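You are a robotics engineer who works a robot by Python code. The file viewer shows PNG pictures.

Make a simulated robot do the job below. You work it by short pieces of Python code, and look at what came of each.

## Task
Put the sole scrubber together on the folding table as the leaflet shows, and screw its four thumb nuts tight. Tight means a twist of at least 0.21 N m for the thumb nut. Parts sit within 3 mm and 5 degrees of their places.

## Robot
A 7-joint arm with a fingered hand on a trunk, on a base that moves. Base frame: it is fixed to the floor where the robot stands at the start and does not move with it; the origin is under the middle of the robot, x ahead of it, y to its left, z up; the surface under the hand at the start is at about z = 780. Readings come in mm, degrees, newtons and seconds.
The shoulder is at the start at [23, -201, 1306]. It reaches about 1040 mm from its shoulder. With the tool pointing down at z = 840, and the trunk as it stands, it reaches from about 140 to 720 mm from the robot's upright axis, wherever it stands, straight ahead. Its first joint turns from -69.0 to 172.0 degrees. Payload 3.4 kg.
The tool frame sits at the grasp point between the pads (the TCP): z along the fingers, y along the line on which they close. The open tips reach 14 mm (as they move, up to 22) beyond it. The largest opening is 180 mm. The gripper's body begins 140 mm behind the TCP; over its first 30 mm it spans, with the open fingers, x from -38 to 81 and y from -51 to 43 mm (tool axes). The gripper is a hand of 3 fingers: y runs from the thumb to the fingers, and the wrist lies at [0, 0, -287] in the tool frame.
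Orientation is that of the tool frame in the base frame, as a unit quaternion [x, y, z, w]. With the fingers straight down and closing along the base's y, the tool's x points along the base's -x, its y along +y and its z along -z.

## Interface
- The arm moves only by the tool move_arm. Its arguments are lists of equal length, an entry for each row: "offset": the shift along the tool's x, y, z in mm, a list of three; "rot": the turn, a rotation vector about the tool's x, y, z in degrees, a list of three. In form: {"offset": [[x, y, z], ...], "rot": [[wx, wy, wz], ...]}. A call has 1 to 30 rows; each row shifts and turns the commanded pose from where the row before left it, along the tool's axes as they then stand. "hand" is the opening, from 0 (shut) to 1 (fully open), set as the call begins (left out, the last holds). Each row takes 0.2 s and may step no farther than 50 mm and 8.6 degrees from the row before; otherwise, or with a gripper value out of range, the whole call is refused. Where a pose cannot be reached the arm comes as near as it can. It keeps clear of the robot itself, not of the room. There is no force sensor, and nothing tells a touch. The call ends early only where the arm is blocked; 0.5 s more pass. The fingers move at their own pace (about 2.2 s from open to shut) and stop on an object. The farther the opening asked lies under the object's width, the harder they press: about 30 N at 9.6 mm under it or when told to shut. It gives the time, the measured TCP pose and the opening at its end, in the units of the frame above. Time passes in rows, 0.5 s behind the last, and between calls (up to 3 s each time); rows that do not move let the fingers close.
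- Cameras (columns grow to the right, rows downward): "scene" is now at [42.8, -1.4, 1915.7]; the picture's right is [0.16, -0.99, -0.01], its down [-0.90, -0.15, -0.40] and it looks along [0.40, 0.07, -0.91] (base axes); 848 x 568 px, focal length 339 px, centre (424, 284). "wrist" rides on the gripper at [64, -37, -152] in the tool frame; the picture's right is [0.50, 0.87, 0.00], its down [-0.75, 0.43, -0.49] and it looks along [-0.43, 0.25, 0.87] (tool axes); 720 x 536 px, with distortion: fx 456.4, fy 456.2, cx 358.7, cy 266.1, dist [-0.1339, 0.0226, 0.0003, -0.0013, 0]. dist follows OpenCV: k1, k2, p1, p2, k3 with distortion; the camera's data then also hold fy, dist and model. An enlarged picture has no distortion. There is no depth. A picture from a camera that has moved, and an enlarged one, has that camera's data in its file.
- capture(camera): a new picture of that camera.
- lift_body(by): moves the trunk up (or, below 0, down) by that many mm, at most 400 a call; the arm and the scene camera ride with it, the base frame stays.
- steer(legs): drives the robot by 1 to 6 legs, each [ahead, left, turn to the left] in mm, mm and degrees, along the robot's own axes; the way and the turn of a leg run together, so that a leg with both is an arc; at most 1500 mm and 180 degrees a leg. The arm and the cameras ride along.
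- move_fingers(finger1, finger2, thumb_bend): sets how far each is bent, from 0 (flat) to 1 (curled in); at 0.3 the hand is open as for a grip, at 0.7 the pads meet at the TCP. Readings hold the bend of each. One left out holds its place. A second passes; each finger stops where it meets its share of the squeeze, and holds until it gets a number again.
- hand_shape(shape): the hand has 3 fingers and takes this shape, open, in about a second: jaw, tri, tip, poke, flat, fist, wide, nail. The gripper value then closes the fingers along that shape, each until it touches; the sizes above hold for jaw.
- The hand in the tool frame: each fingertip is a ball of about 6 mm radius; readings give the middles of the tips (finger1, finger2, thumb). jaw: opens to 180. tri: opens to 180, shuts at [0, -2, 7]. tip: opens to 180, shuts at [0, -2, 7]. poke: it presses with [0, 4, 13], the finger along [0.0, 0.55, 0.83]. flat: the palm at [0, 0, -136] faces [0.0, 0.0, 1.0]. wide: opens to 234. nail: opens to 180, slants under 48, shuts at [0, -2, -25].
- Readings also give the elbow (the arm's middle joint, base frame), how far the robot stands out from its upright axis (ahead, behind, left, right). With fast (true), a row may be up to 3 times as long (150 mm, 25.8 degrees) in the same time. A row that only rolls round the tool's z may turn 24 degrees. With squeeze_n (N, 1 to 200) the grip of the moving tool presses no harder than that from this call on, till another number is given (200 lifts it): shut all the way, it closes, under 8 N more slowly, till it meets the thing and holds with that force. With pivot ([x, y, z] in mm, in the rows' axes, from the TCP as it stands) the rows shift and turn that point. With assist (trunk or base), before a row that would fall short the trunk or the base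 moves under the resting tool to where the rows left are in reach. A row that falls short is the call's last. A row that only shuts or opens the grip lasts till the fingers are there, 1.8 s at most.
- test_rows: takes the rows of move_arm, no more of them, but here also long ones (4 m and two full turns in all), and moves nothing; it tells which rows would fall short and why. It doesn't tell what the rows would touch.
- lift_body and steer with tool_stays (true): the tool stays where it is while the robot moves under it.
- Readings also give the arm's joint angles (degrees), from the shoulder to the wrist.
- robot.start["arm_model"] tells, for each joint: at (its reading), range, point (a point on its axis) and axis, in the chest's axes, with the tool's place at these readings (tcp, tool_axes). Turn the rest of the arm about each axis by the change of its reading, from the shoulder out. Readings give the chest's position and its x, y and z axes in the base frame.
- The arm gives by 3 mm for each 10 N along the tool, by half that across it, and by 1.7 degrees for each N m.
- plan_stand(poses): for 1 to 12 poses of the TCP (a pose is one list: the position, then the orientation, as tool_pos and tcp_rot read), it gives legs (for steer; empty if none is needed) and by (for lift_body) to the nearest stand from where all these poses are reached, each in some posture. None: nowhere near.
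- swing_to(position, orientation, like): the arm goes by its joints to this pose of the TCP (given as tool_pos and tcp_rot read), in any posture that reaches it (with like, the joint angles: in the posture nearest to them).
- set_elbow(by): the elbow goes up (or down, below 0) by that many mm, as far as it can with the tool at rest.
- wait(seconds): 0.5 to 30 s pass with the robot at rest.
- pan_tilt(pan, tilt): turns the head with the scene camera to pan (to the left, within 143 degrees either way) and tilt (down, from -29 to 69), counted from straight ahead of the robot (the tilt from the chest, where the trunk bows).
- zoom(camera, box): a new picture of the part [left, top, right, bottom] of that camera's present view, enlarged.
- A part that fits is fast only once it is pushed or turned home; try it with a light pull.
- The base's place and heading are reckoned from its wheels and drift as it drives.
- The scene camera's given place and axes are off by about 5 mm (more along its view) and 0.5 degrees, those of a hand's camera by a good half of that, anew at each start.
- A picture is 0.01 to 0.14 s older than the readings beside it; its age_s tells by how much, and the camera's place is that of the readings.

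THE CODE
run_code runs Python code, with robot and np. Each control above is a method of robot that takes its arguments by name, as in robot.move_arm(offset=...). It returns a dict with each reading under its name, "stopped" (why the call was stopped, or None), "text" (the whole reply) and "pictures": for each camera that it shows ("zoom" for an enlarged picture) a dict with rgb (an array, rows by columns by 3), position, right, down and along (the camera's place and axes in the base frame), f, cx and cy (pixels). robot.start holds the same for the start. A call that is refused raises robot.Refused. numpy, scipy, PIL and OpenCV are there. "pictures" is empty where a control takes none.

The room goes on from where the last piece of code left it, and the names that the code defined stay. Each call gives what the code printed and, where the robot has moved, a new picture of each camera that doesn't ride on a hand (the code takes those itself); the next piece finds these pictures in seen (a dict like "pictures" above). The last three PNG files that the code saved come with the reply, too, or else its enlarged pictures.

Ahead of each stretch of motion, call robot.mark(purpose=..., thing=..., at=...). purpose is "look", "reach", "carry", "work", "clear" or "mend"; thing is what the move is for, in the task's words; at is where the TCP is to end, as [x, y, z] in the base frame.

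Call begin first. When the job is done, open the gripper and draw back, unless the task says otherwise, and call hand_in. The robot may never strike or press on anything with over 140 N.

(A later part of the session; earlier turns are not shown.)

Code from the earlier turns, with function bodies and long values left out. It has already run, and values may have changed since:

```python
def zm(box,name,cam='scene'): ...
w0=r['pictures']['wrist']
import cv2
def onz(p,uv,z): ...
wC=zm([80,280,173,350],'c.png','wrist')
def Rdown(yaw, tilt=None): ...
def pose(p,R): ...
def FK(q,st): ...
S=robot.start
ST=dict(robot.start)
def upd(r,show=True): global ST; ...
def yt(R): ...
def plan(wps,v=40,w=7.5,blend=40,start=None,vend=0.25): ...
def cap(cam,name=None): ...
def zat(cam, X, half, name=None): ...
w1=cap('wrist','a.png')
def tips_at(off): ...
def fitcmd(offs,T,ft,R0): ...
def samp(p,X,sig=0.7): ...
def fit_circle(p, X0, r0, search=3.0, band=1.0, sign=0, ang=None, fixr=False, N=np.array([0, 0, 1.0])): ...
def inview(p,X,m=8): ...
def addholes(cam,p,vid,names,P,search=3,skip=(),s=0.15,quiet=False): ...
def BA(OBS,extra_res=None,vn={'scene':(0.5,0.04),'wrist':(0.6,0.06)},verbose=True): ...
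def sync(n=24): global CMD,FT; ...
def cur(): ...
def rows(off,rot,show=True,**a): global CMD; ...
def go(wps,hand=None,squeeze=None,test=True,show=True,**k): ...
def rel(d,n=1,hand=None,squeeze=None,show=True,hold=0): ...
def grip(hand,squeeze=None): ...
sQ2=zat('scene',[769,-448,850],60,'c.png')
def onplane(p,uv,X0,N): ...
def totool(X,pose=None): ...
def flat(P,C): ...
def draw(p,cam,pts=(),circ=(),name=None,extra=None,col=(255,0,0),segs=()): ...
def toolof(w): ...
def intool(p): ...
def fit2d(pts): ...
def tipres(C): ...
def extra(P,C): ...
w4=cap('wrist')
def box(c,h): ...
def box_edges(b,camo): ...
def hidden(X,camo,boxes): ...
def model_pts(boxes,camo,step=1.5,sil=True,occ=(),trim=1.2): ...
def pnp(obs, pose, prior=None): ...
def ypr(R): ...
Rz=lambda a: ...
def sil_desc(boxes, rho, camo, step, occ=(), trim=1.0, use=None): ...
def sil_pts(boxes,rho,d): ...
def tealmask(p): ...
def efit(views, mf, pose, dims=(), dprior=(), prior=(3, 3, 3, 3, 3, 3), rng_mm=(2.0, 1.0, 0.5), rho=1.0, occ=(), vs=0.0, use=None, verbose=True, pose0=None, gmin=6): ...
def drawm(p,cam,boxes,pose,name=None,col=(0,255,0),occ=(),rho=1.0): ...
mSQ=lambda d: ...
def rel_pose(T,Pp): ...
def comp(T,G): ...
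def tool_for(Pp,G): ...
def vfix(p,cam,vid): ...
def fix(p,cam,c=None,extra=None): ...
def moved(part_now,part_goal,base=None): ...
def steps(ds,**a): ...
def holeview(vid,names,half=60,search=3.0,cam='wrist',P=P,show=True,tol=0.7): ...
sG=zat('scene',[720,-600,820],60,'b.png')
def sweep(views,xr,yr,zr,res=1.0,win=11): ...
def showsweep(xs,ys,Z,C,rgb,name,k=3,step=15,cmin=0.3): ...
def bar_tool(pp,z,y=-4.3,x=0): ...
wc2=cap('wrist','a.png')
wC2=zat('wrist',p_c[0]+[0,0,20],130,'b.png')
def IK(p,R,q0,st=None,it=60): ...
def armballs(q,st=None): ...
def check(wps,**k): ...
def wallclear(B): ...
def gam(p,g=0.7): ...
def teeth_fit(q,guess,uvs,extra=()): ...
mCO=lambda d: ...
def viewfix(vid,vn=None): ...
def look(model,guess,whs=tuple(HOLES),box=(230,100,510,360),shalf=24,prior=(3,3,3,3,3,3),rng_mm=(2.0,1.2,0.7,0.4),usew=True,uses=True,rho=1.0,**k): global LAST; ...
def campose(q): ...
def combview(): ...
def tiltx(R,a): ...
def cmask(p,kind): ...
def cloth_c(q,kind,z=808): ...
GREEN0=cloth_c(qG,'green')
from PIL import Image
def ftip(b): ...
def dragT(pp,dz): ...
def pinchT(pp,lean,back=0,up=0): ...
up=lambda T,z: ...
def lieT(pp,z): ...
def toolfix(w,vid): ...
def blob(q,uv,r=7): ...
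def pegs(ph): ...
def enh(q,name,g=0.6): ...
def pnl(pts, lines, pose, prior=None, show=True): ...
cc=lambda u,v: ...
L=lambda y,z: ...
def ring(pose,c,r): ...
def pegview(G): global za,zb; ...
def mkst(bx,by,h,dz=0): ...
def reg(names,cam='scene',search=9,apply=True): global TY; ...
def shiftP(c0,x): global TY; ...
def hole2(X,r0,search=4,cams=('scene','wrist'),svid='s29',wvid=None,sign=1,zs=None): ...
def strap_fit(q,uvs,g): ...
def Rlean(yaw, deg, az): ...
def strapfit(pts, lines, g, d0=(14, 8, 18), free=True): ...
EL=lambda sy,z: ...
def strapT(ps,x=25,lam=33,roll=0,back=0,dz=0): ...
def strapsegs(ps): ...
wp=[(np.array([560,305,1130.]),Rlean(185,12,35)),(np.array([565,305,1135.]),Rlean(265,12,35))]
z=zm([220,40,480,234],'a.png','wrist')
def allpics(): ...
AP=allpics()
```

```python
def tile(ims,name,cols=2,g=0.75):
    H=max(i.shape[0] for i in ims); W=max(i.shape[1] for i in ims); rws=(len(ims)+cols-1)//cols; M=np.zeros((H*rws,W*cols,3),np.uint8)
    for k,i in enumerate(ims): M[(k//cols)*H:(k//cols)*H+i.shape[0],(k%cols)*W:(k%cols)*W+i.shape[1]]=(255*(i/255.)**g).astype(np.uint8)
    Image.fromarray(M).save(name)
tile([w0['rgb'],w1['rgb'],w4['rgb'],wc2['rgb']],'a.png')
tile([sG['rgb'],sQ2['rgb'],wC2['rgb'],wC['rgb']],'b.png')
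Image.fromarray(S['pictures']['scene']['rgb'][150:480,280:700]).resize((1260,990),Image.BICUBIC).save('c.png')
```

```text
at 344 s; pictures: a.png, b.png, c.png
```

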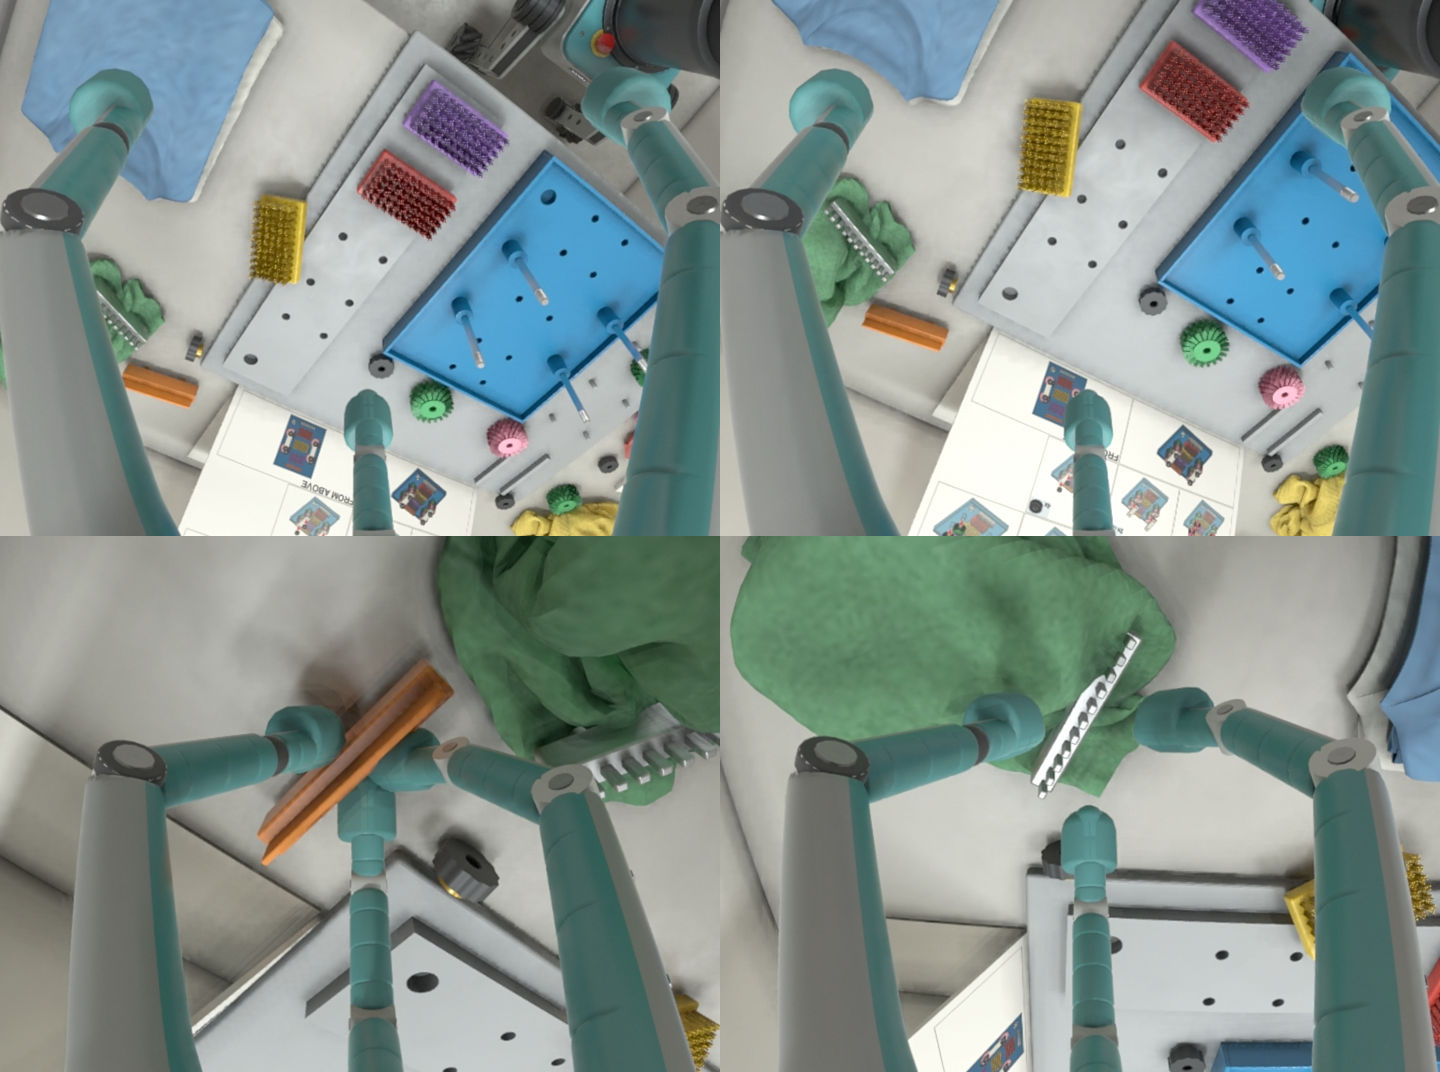

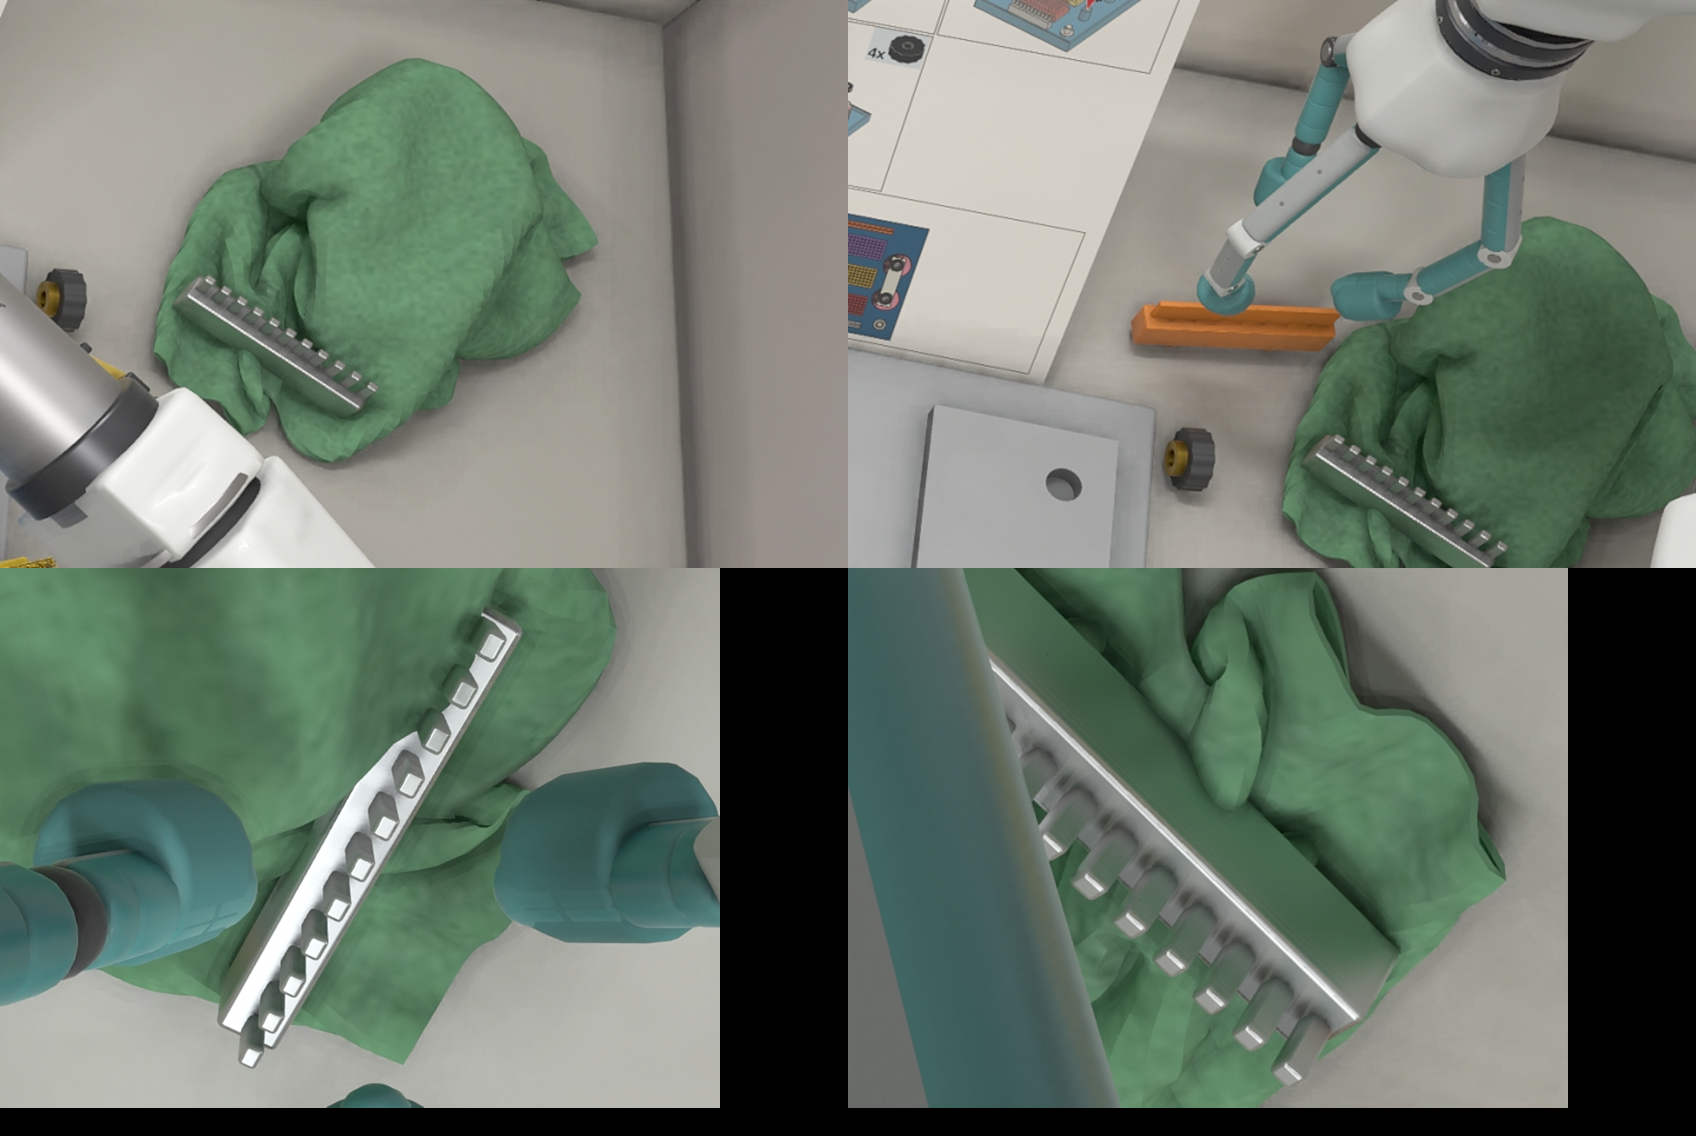

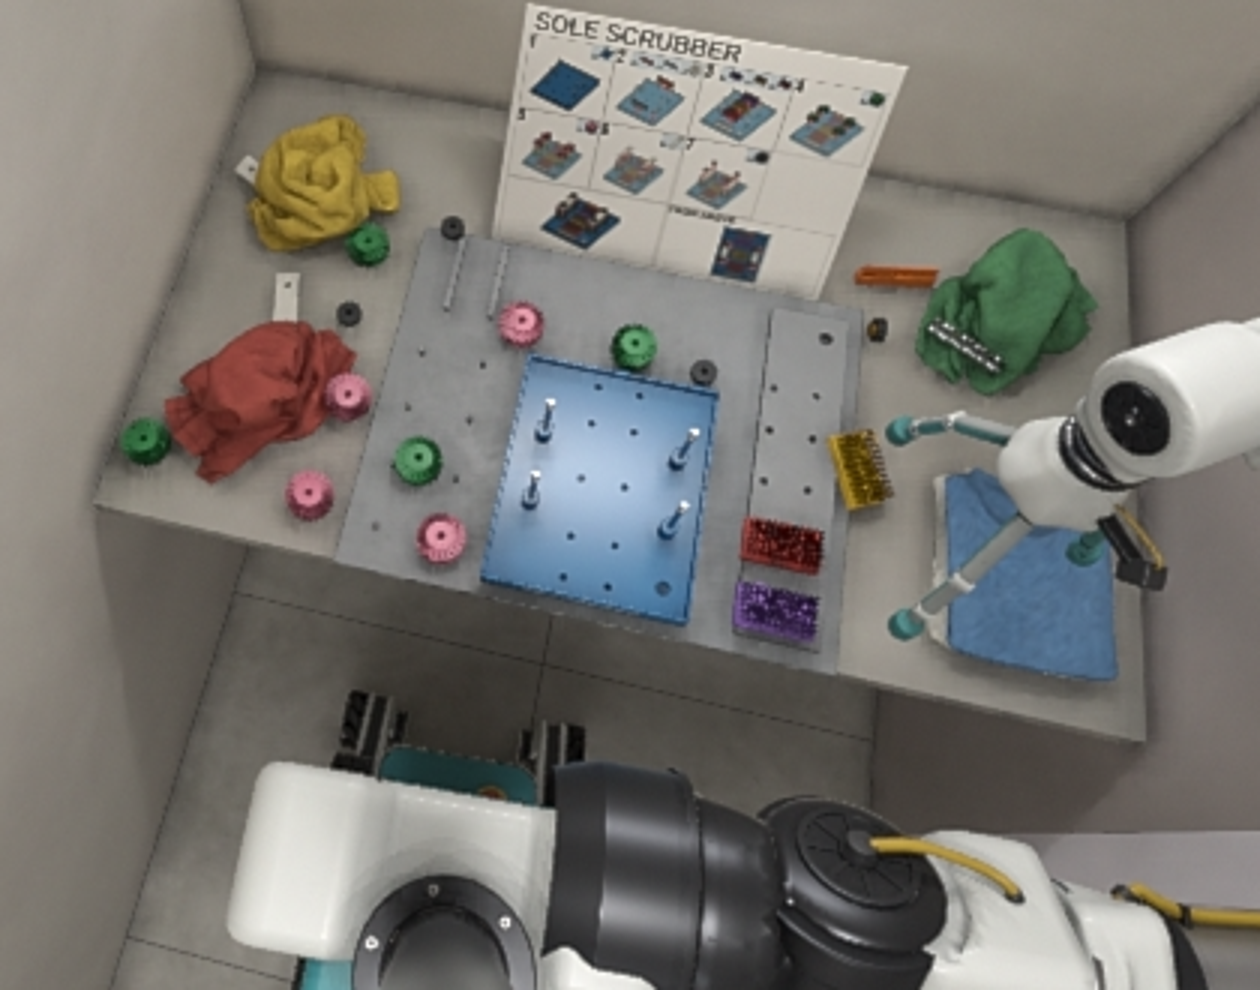

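```python
sk=vfix(zm([645,348,735,442],'c.png'),'scene','s29')
v0,v1=fix(w0,'wrist'),fix(w1,'wrist'); sS=fix(S['pictures']['scene'],'scene')
xs,ys,Z,C,rgb=sweep([sk,v0,v1],(280,530),(-720,-470),(778,880),win=21); showsweep(xs,ys,Z,C,rgb,'a.png',k=3,step=14,cmin=0.25)
tile([cv2.resize(w0['rgb'][0:230,0:310],None,fx=2.5,fy=2.5,interpolation=cv2.INTER_CUBIC),cv2.resize(wc2['rgb'][0:280,560:720],None,fx=2.5,fy=2.5,interpolation=cv2.INTER_CUBIC)],'b.png',g=1.2)
```

```text
at 344 s; pictures: c.png, a.png, b.png
```

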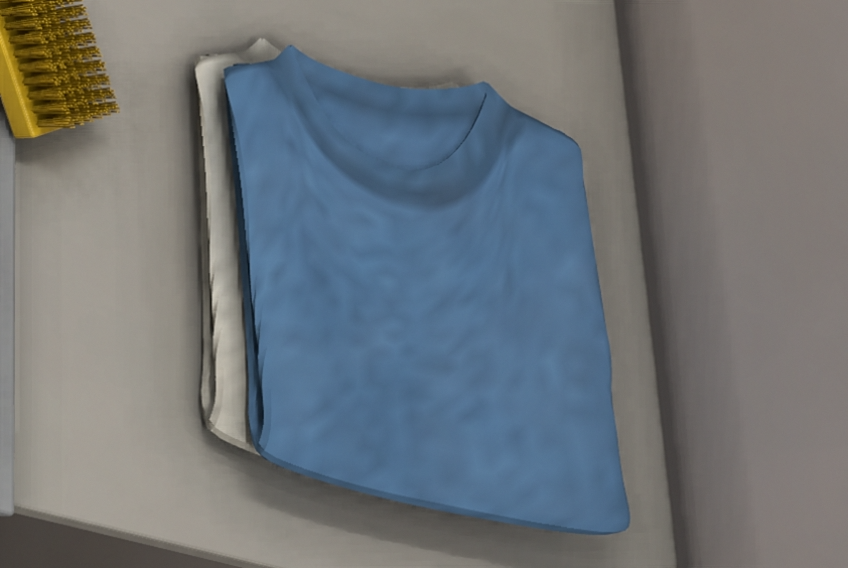

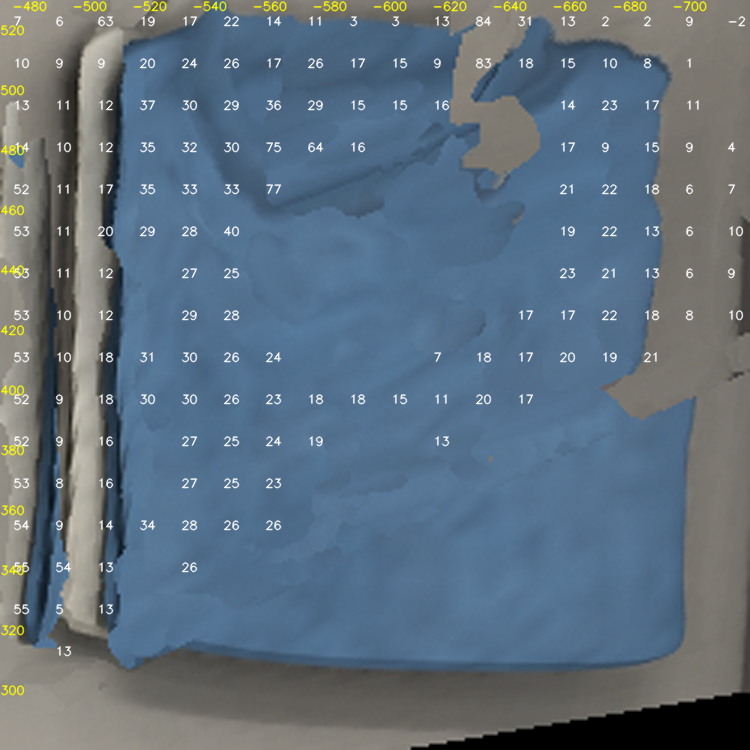

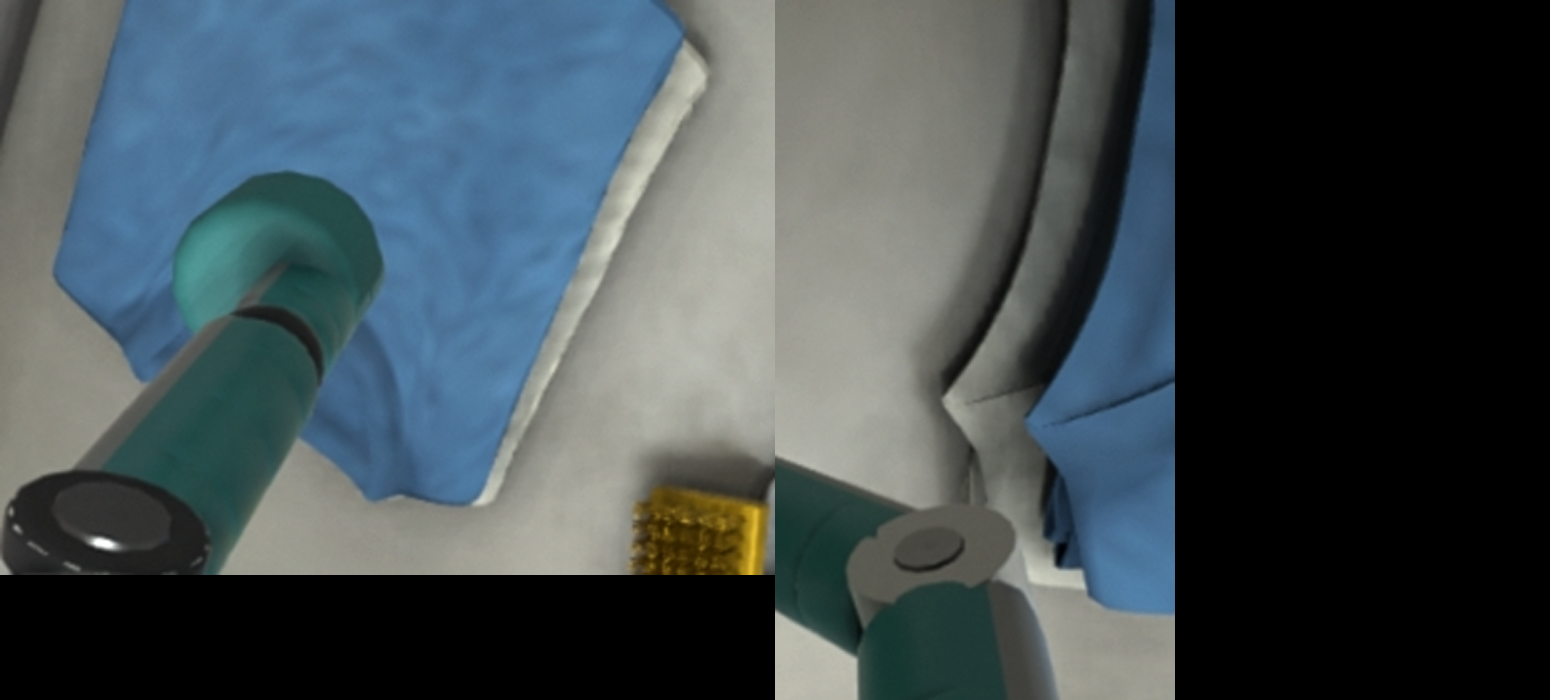

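```python
robot.mark(purpose='carry',thing='red shirt',at=[590,320,880])
RR_=Rlean(265,18,35)
wp=[(np.array([420,320,1110.]),RR_),(np.array([420,320,1065.]),RR_),(np.array([520,322,975.]),Rlean(265,14,35)),(np.array([600,322,890.]),Rlean(265,12,35))]
check(wp,v=22); go(wp,v=22,blend=20)
cap('wrist','a.png'); z=zat('scene',np.array([510,300,820.]),58,'b.png'); enh(z,'b.png',0.7)
```

```text
rows 22 q end [  79.   13.  -94.   95. -111.   76.  -90.] err 0.1 clear {'right': (596, 'elbow'), 'left': (45, 'cam'), 'far': (319, 'wrist'), 'table': (226, 'hand')} | every row is in reach
t 348.8 stop None pos [599.1, 320.3, 891.5] yaw/tilt (-95.06, [6.87, -10.22, 0.0]) gap 5.1 bend [0.69, 0.68, 0.69] 
  tips [[8.6, 5.1, 7.4], [-10.4, 4.9, 7.9], [-0.5, -8.3, 7.9]] 
  q [79.4, 13.0, -94.7, 95.7, -111.6, 76.3, -89.3] elb [540.0, -64.7, 1228.1] base [145.0, 188.1, 0.1] chest [152.5, 188.5, 1303.2]
  cmd [600. 322. 890.] (-95.0, [6.88, -9.83, 0.0]) meas-cmd [-0.9 -1.7  1.5] [-0.01 -0.38 -0.08]
at 349 s; pictures: scene, a.png, b.png
```

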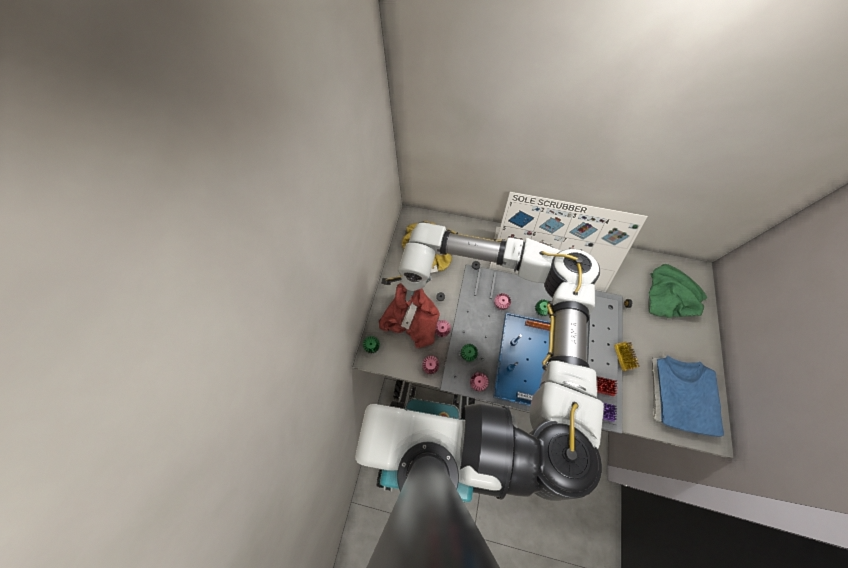

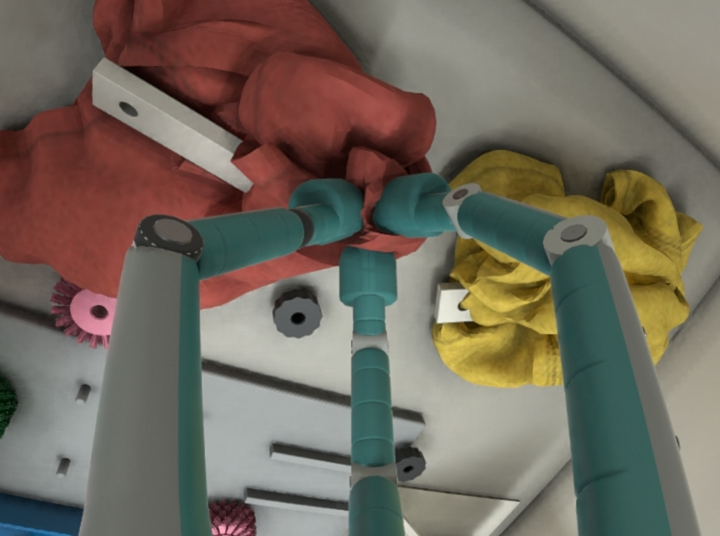

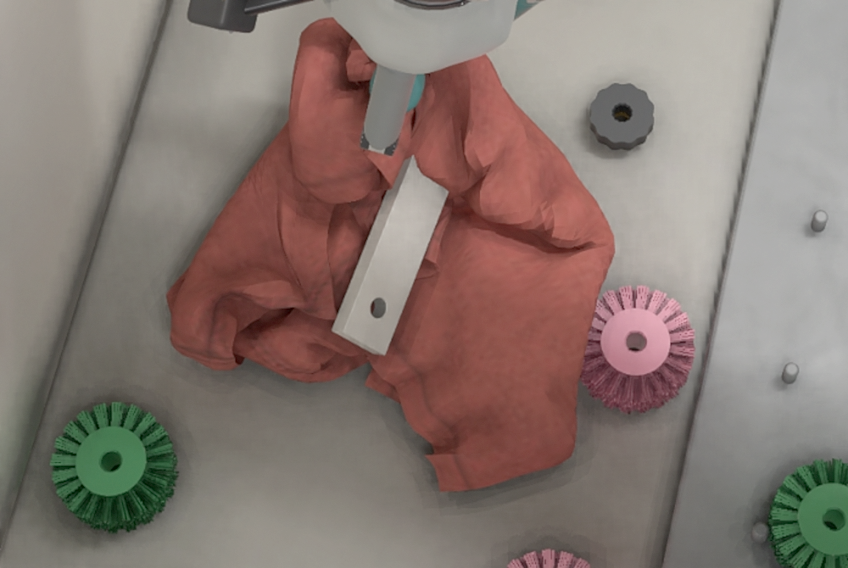

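```python
go([(np.array([565,324,860.]),CMD[1]),(np.array([535,326,842.]),CMD[1])],v=12,blend=10)
robot.mark(purpose='clear',thing='red shirt',at=[535,320,920])
rel([0,0,0],1,hand=0.42,hold=6)
if ST['finger_gap']>60: go([(np.array([520,316,915.]),CMD[1])],v=25)
w=fix(cap('wrist','a.png'),'wrist'); s3=vfix(zat('scene',np.array([490,300,820.]),50,'b.png'),'scene','s29')
```

```text
t 351.7 stop None pos [534.2, 325.9, 842.4] yaw/tilt (-94.97, [6.98, -9.65, 0.0]) gap 5.0 bend [0.69, 0.68, 0.69] 
  tips [[8.6, 5.1, 7.4], [-9.3, 6.1, 7.8], [-0.2, -7.9, 7.9]] 
  q [74.9, 11.1, -98.8, 101.4, -118.2, 75.7, -80.0] elb [535.1, -54.9, 1195.3] base [145.0, 188.1, 0.1] chest [152.1, 188.5, 1303.2]
  cmd [535. 326. 842.] (-95.0, [6.88, -9.83, 0.0]) meas-cmd [-0.8 -0.1  0.4] [0.09 0.18 0.05]
t 353.9 stop None pos [534.1, 325.7, 842.1] yaw/tilt (-94.97, [6.98, -9.65, 0.0]) gap 74.8 bend [0.53, 0.53, 0.53] 
  tips [[38.4, 21.8, 7.6], [-37.9, 21.2, 7.9], [-0.3, -43.5, 6.0]] 
  q [74.9, 11.2, -98.8, 101.4, -118.2, 75.7, -80.1] elb [535.1, -54.9, 1195.3] base [145.0, 188.1, 0.1] chest [152.1, 188.6, 1303.2]
  cmd [535. 326. 842.] (-95.0, [6.88, -9.83, 0.0]) meas-cmd [-0.9 -0.3  0.1] [0.09 0.18 0.05]
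t 355.6 stop None pos [519.2, 315.4, 914.0] yaw/tilt (-94.97, [6.98, -9.65, 0.0]) gap 75.3 bend [0.53, 0.53, 0.53] 
  tips [[38.4, 21.8, 7.6], [-37.9, 21.2, 7.9], [-0.3, -43.5, 6.0]] 
  q [80.5, 12.8, -94.6, 108.8, -112.3, 81.3, -77.0] elb [545.4, -65.0, 1234.2] base [145.0, 188.1, 0.1] chest [152.1, 188.5, 1303.2]
  cmd [520. 316. 915.] (-95.0, [6.88, -9.83, 0.0]) meas-cmd [-0.8 -0.6 -1. ] [0.09 0.18 0.05]
at 356 s; pictures: scene, a.png, b.png
```

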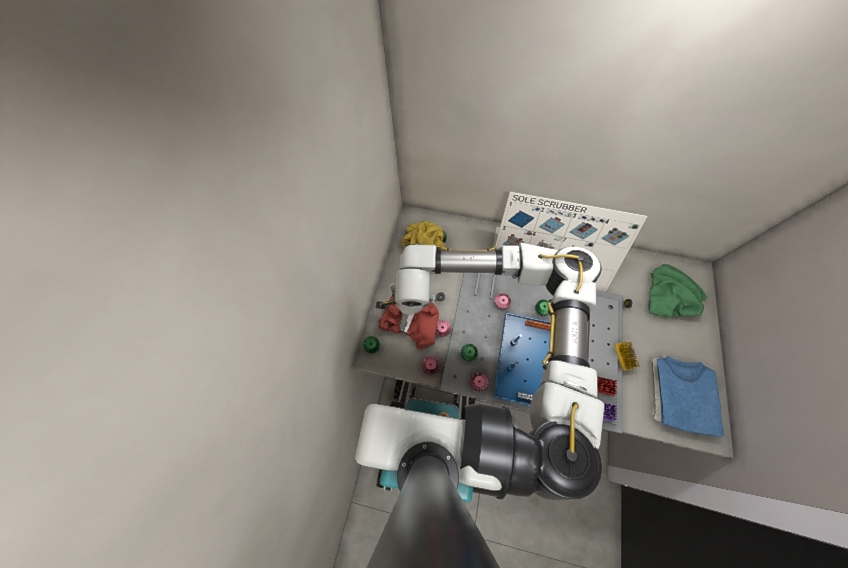

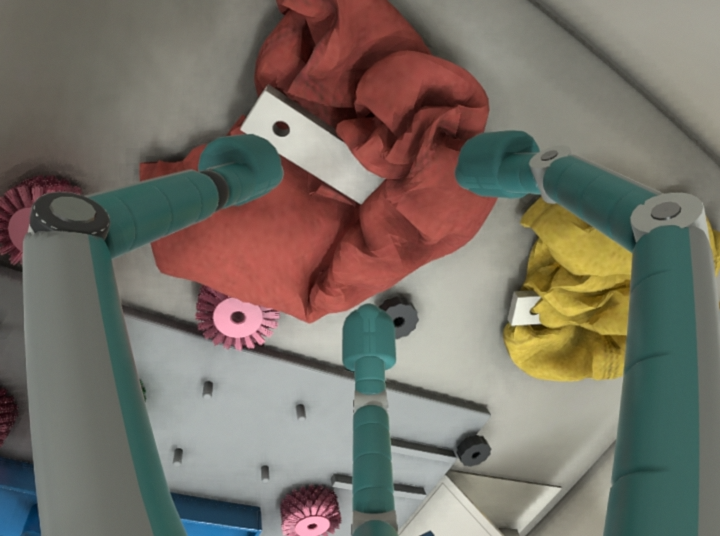

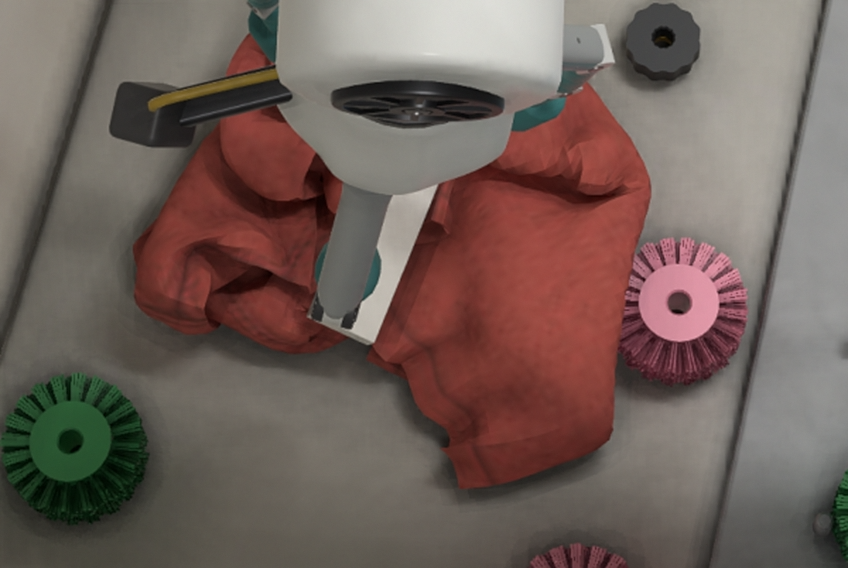

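```python
sg_=vfix(zat('scene',np.array([740,-595,800.]),55,'b.png'),'scene','s29'); print(cloth_c(sg_,'green'),GREEN0)
sgl=[np.array([[x,y,795] for y in(-500,-700)]) for x in(650,700,750,800,850)]+[np.array([[x,y,795] for x in(650,850)]) for y in(-500,-550,-600,-650,-700)]
draw(sg_,None,segs=sgl,col=(255,255,0),name='b.png')
RG1=Rlean(50,26,-45)
wp=[(np.array([530,280,1000.]),Rlean(240,10,30)),(np.array([580,-100,1020.]),Rlean(140,12,-15)),(np.array([655,-505,930.]),RG1)]
check(wp,w=8); check(wp+[(np.array([690,-545,810.]),RG1)],w=8)
```

```text
(array([ 755.64, -584.09,  808.  ]), array([ 660.7, -692.9,  808. ]), array([ 869.35, -491.5 ,  808.  ])) (array([ 736.91, -583.44,  808.  ]), array([ 623.26, -691.26,  808.  ]), array([ 856.  , -473.14,  808.  ]))
rows 30 q end [  70.   87.  -84.   78. -106.   56.   38.] err 0.1 clear {'right': (191, 'cam'), 'left': (57, 'cam'), 'far': (293, 'hand'), 'table': (252, 'hand')} | every row is in reach
rows 33 q end [ 61.  73. -88.  53. -95.  40.  28.] err 0.0 clear {'right': (154, 'cam'), 'left': (57, 'cam'), 'far': (255, 'hand'), 'table': (132, 'hand')} | every row is in reach
at 356 s; pictures: scene, b.png
```

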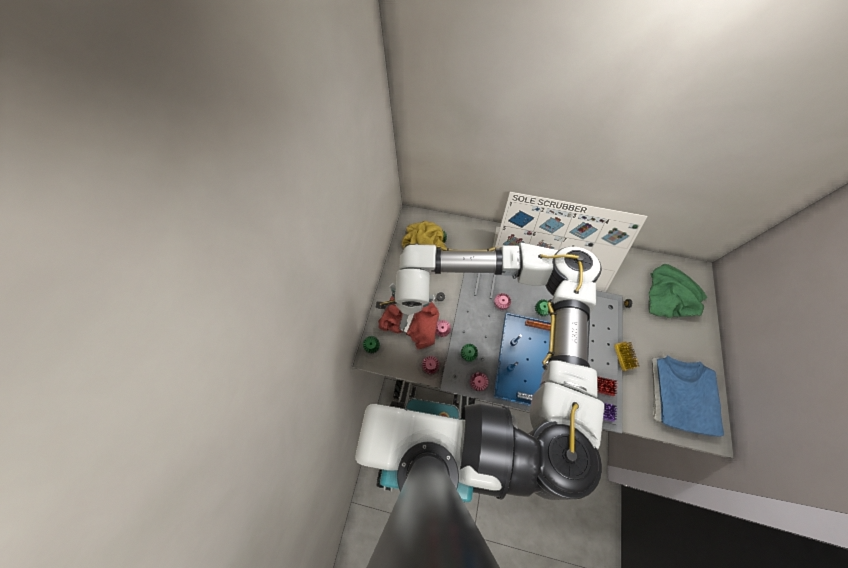

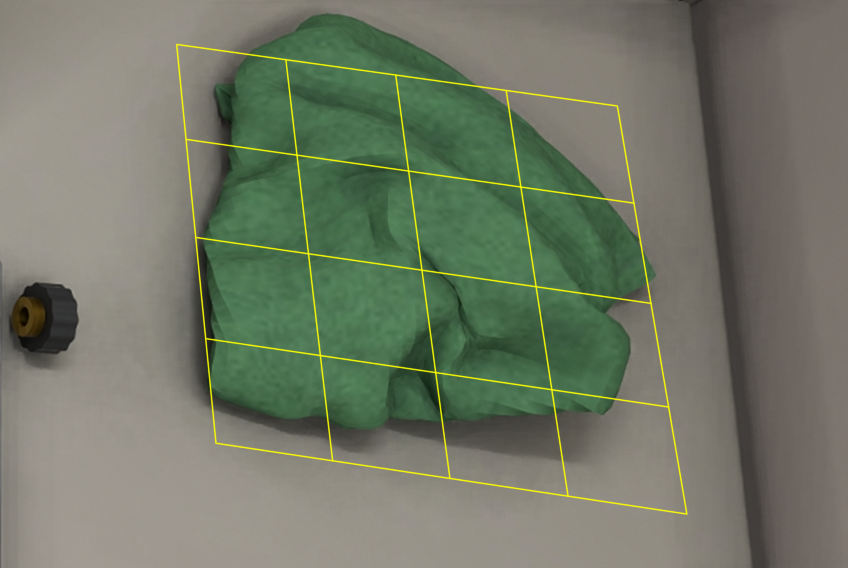

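```python
robot.mark(purpose='reach',thing='white plug (in the green shirt?)',at=[695,-532,813])
RG1=Rlean(50,24,-45)
wp=[(np.array([530,280,1000.]),Rlean(240,10,30)),(np.array([580,-100,1020.]),Rlean(140,12,-15)),(np.array([665,-502,910.]),RG1)]
go(wp,w=8,v=45,hand=0.35)
w=fix(cap('wrist','a.png'),'wrist'); z=vfix(zat('scene',np.array([740,-595,800.]),55,'b.png'),'scene','s29')
xs,ys,Z,C,rgb=sweep([w,sg_],(650,860),(-690,-490),(778,880),win=17); showsweep(xs,ys,Z,C,rgb,'c.png',k=4,step=12,cmin=0.2)
```

```text
t 362.6 stop None pos [666.6, -503.1, 905.3] yaw/tilt (50.46, [-16.81, -16.86, -0.0]) gap 62.8 bend [0.56, 0.56, 0.56] 
  tips [[31.9, 19.5, 7.0], [-32.7, 19.0, 6.3], [-0.1, -37.7, 7.1]] 
  q [63.1, 82.8, -76.4, 73.7, -105.9, 57.2, 37.0] elb [240.6, -388.9, 1276.3] base [145.0, 188.1, 0.1] chest [149.4, 182.8, 1308.9]
  cmd [ 665. -502.  910.] (50.0, [-16.97, -16.97, -0.0]) meas-cmd [ 1.6 -1.1 -4.7] [0.02 0.25 0.43]
at 363 s; pictures: scene, a.png, b.png, c.png
```

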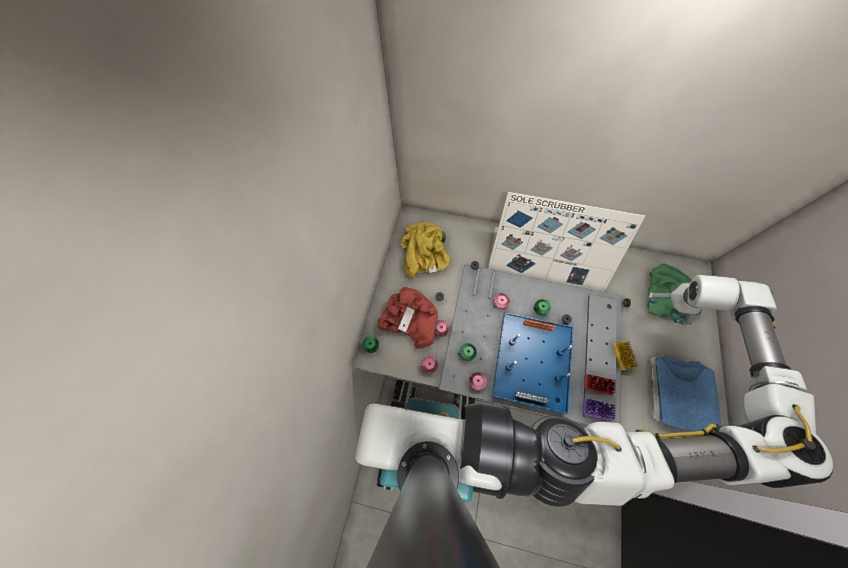

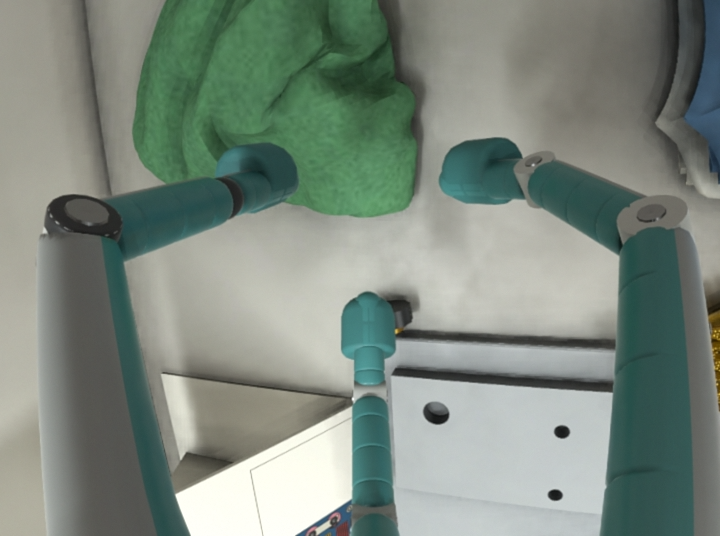

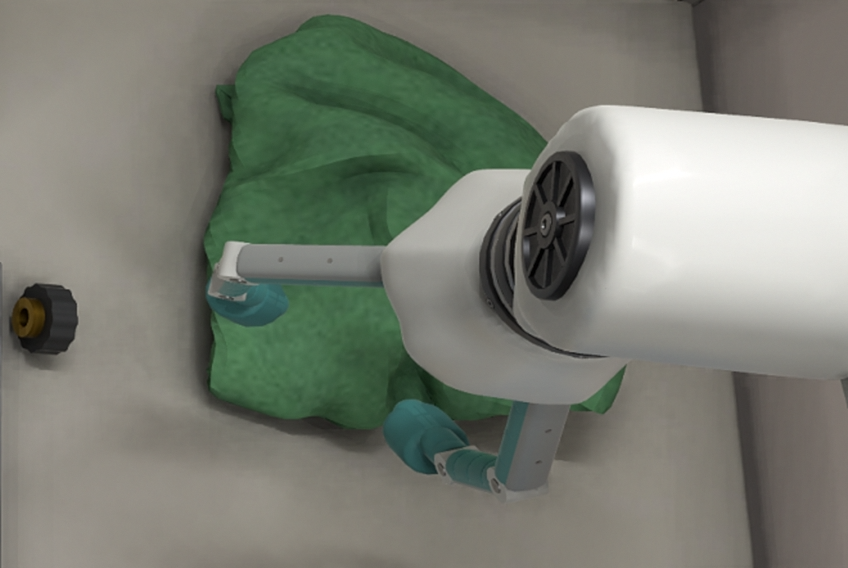

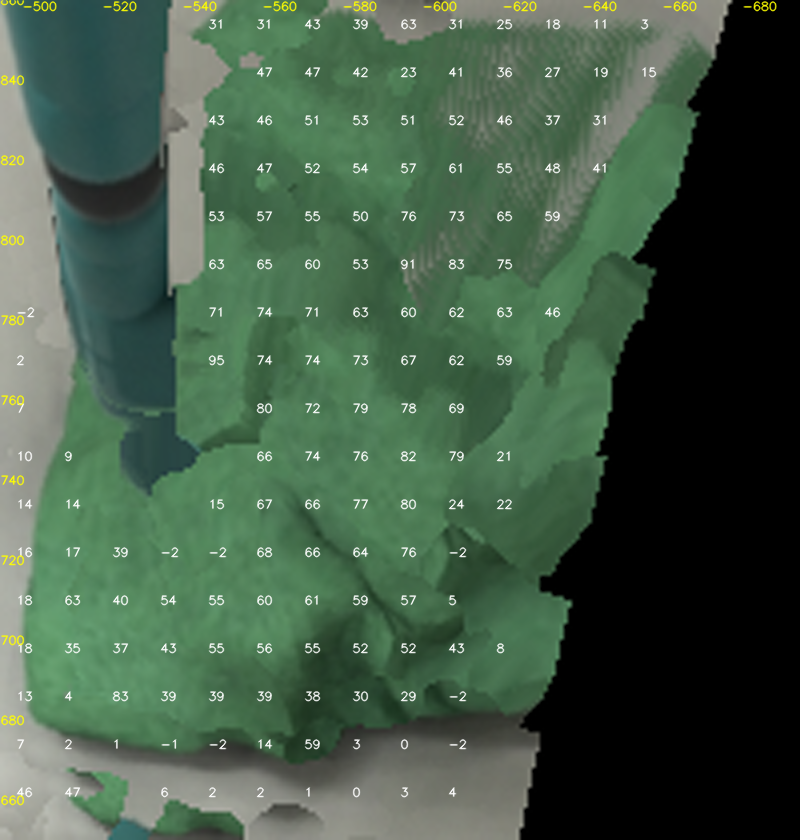

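```python
go([(np.array([698,-528,822.]),RG1)],v=30)
rel([0,0,0],1,hand=0.06,squeeze=15,hold=11)
if ST['finger_gap']<20:
    robot.mark(purpose='look',thing='white plug (in the green shirt?)',at=[715,-560,1000])
    wp=[(np.array([712,-550,990.]),RG1)]; check(wp); go(wp,v=18)
cap('wrist','a.png'); z=zat('scene',np.array([730,-570,860.]),65,'b.png'); enh(z,'b.png',0.75)
```

```text
t 364.4 stop None pos [699.6, -527.2, 819.1] yaw/tilt (50.3, [-16.63, -16.73, -0.0]) gap 62.2 bend [0.56, 0.56, 0.56] 
  tips [[31.9, 19.5, 7.0], [-32.7, 19.0, 6.3], [-0.1, -37.7, 7.1]] 
  q [60.6, 72.0, -82.6, 54.7, -99.5, 46.6, 29.1] elb [300.9, -366.7, 1237.5] base [145.0, 188.1, 0.1] chest [149.9, 180.5, 1307.1]
  cmd [ 698. -528.  822.] (50.0, [-16.97, -16.97, -0.0]) meas-cmd [ 1.6  0.8 -2.9] [0.26 0.33 0.29]
t 367.5 stop None pos [700.4, -526.9, 817.8] yaw/tilt (50.3, [-16.73, -16.78, -0.0]) gap 9.7 bend [0.69, 0.7, 0.68] 
  tips [[8.0, 3.9, 6.3], [-7.2, 4.2, 6.1], [-0.4, -9.2, 6.8]] 
  q [60.5, 72.0, -82.7, 54.8, -99.5, 46.5, 29.2] elb [300.9, -366.7, 1237.5] base [145.0, 188.1, 0.1] chest [149.8, 180.6, 1307.1]
  cmd [ 698. -528.  822.] (50.0, [-16.97, -16.97, -0.0]) meas-cmd [ 2.4  1.1 -4.2] [0.16 0.28 0.28]
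rows 7 q end [  76.   77.  -77.   59. -103.   66.   24.] err 0.1 clear {'right': (145, 'cam'), 'left': (537, 'upper'), 'far': (228, 'hand'), 'table': (165, 'hand')} | every row is in reach
t 370.7 stop None pos [716.5, -549.8, 987.8] yaw/tilt (50.3, [-16.73, -16.78, -0.0]) gap 7.7 bend [0.69, 0.69, 0.68] 
  tips [[8.8, 5.7, 6.6], [-7.0, 5.3, 7.1], [-0.1, -9.9, 7.1]] 
  q [75.1, 76.8, -75.0, 58.4, -104.4, 66.7, 23.6] elb [287.9, -378.8, 1280.2] base [145.0, 188.1, 0.1] chest [150.0, 180.3, 1307.1]
  cmd [ 712. -550.  990.] (50.0, [-16.97, -16.97, -0.0]) meas-cmd [ 4.5  0.2 -2.2] [0.16 0.28 0.28]
at 371 s; pictures: scene, a.png, b.png
```

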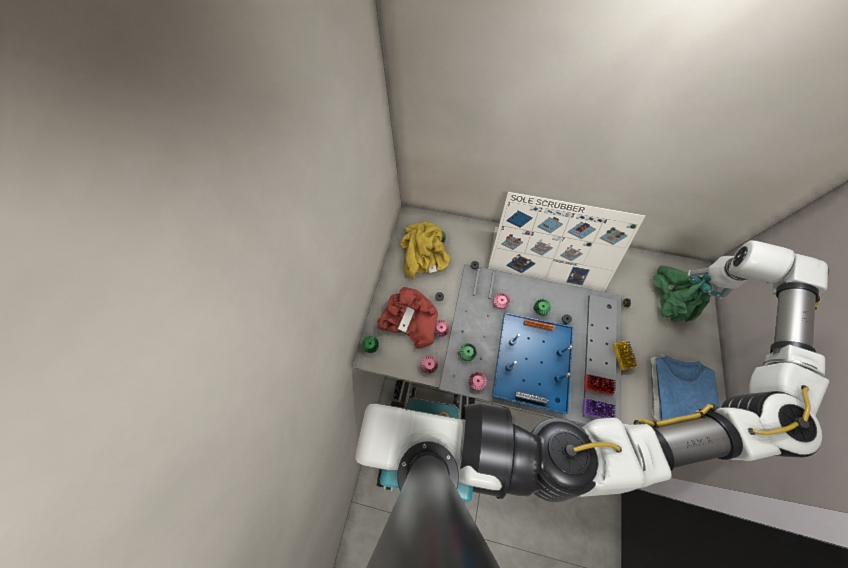

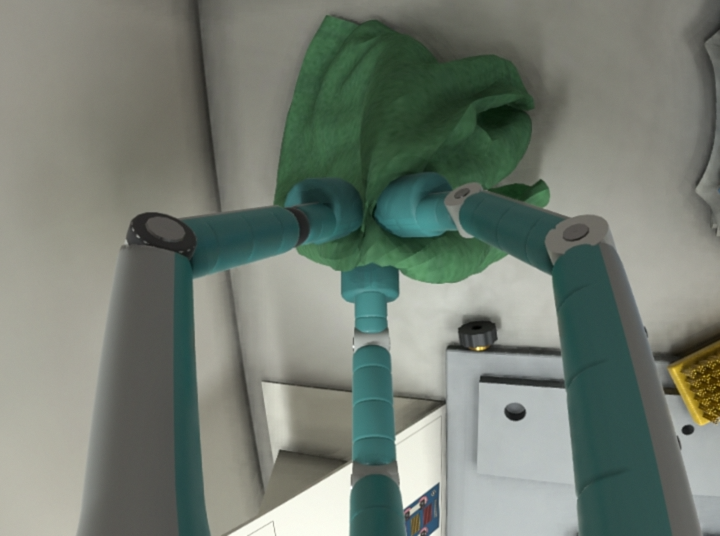

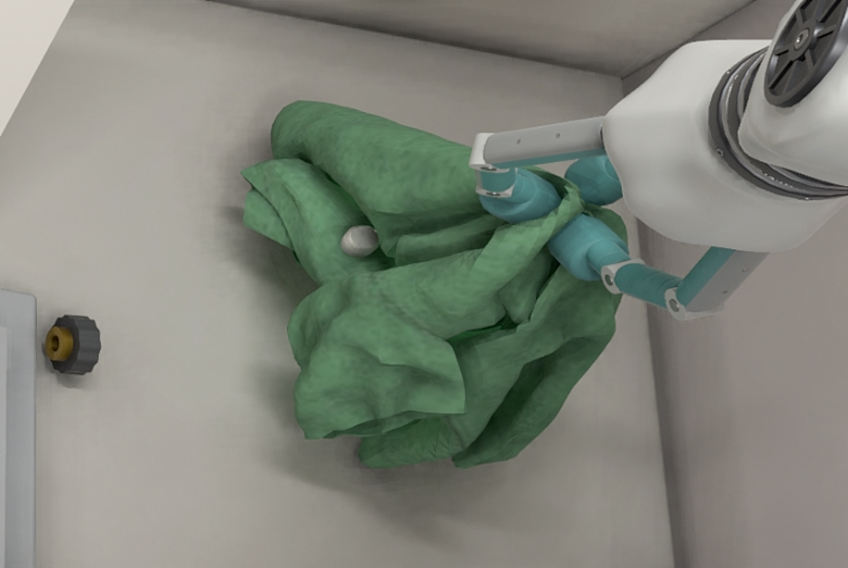

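```python
zq=vfix(z,'scene','s29'); X=onz(zq,(358,240),825); print(X,onz(zq,(358,240),800),onz(zq,(358,240),860))
z2=zat('scene',X,14,'b.png'); enh(z2,'b.png',0.7)
z3=zm([503,196,533,222],'a.png'); z4=zm([523,190,545,212],'a.png')
```

```text
[ 769.16 -565.44  825.  ] [ 782.58 -582.6   800.  ] [ 750.38 -541.41  860.  ]
at 371 s; pictures: b.png, a.png
```

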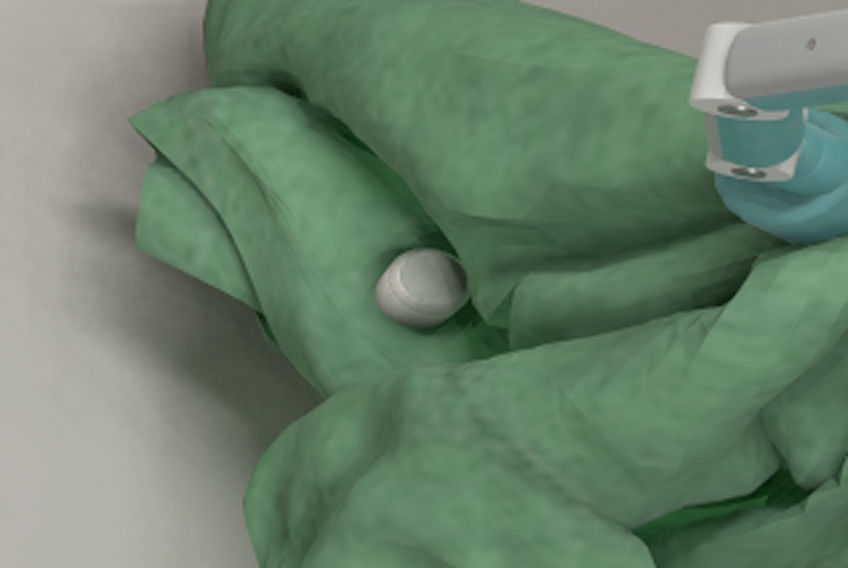

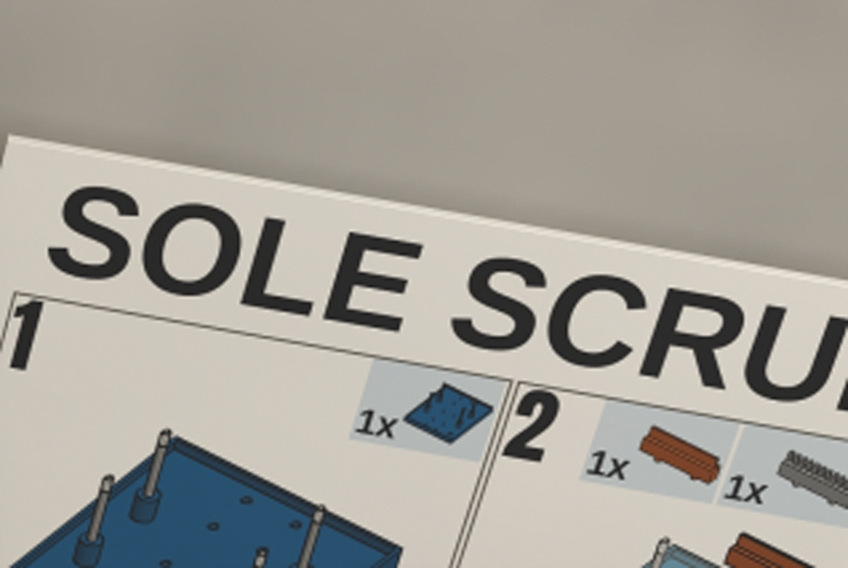

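```python
z3=zm([548,200,584,226],'c.png')
wp=[(np.array([700,-548,1050.]),RG1),(np.array([670,-535,1095.]),RG1)]; check(wp); go(wp,v=16,blend=15)
cap('wrist','a.png'); z=vfix(zat('scene',np.array([690,-550,930.]),65),'scene','s29'); enh(z,'b.png',0.75)
```

```text
rows 6 q end [  84.   84.  -71.   70. -107.   80.   26.] err 0.1 clear {'right': (147, 'cam'), 'left': (540, 'upper'), 'far': (228, 'hand'), 'table': (334, 'hand')} | every row is in reach
t 373.9 stop None pos [673.5, -533.8, 1091.7] yaw/tilt (50.2, [-16.8, -16.92, -0.0]) gap 7.7 bend [0.69, 0.69, 0.68] 
  tips [[8.8, 5.7, 6.6], [-7.0, 5.3, 7.1], [-0.1, -9.9, 7.1]] 
  q [82.4, 84.0, -69.8, 70.4, -107.4, 80.3, 25.5] elb [238.8, -389.5, 1308.0] base [145.0, 188.1, 0.1] chest [149.5, 180.2, 1307.1]
  cmd [ 670. -535. 1095.] (50.0, [-16.97, -16.97, -0.0]) meas-cmd [ 3.5  1.2 -3.3] [0.11 0.11 0.2 ]
at 375 s; pictures: scene, c.png, a.png, b.png
```

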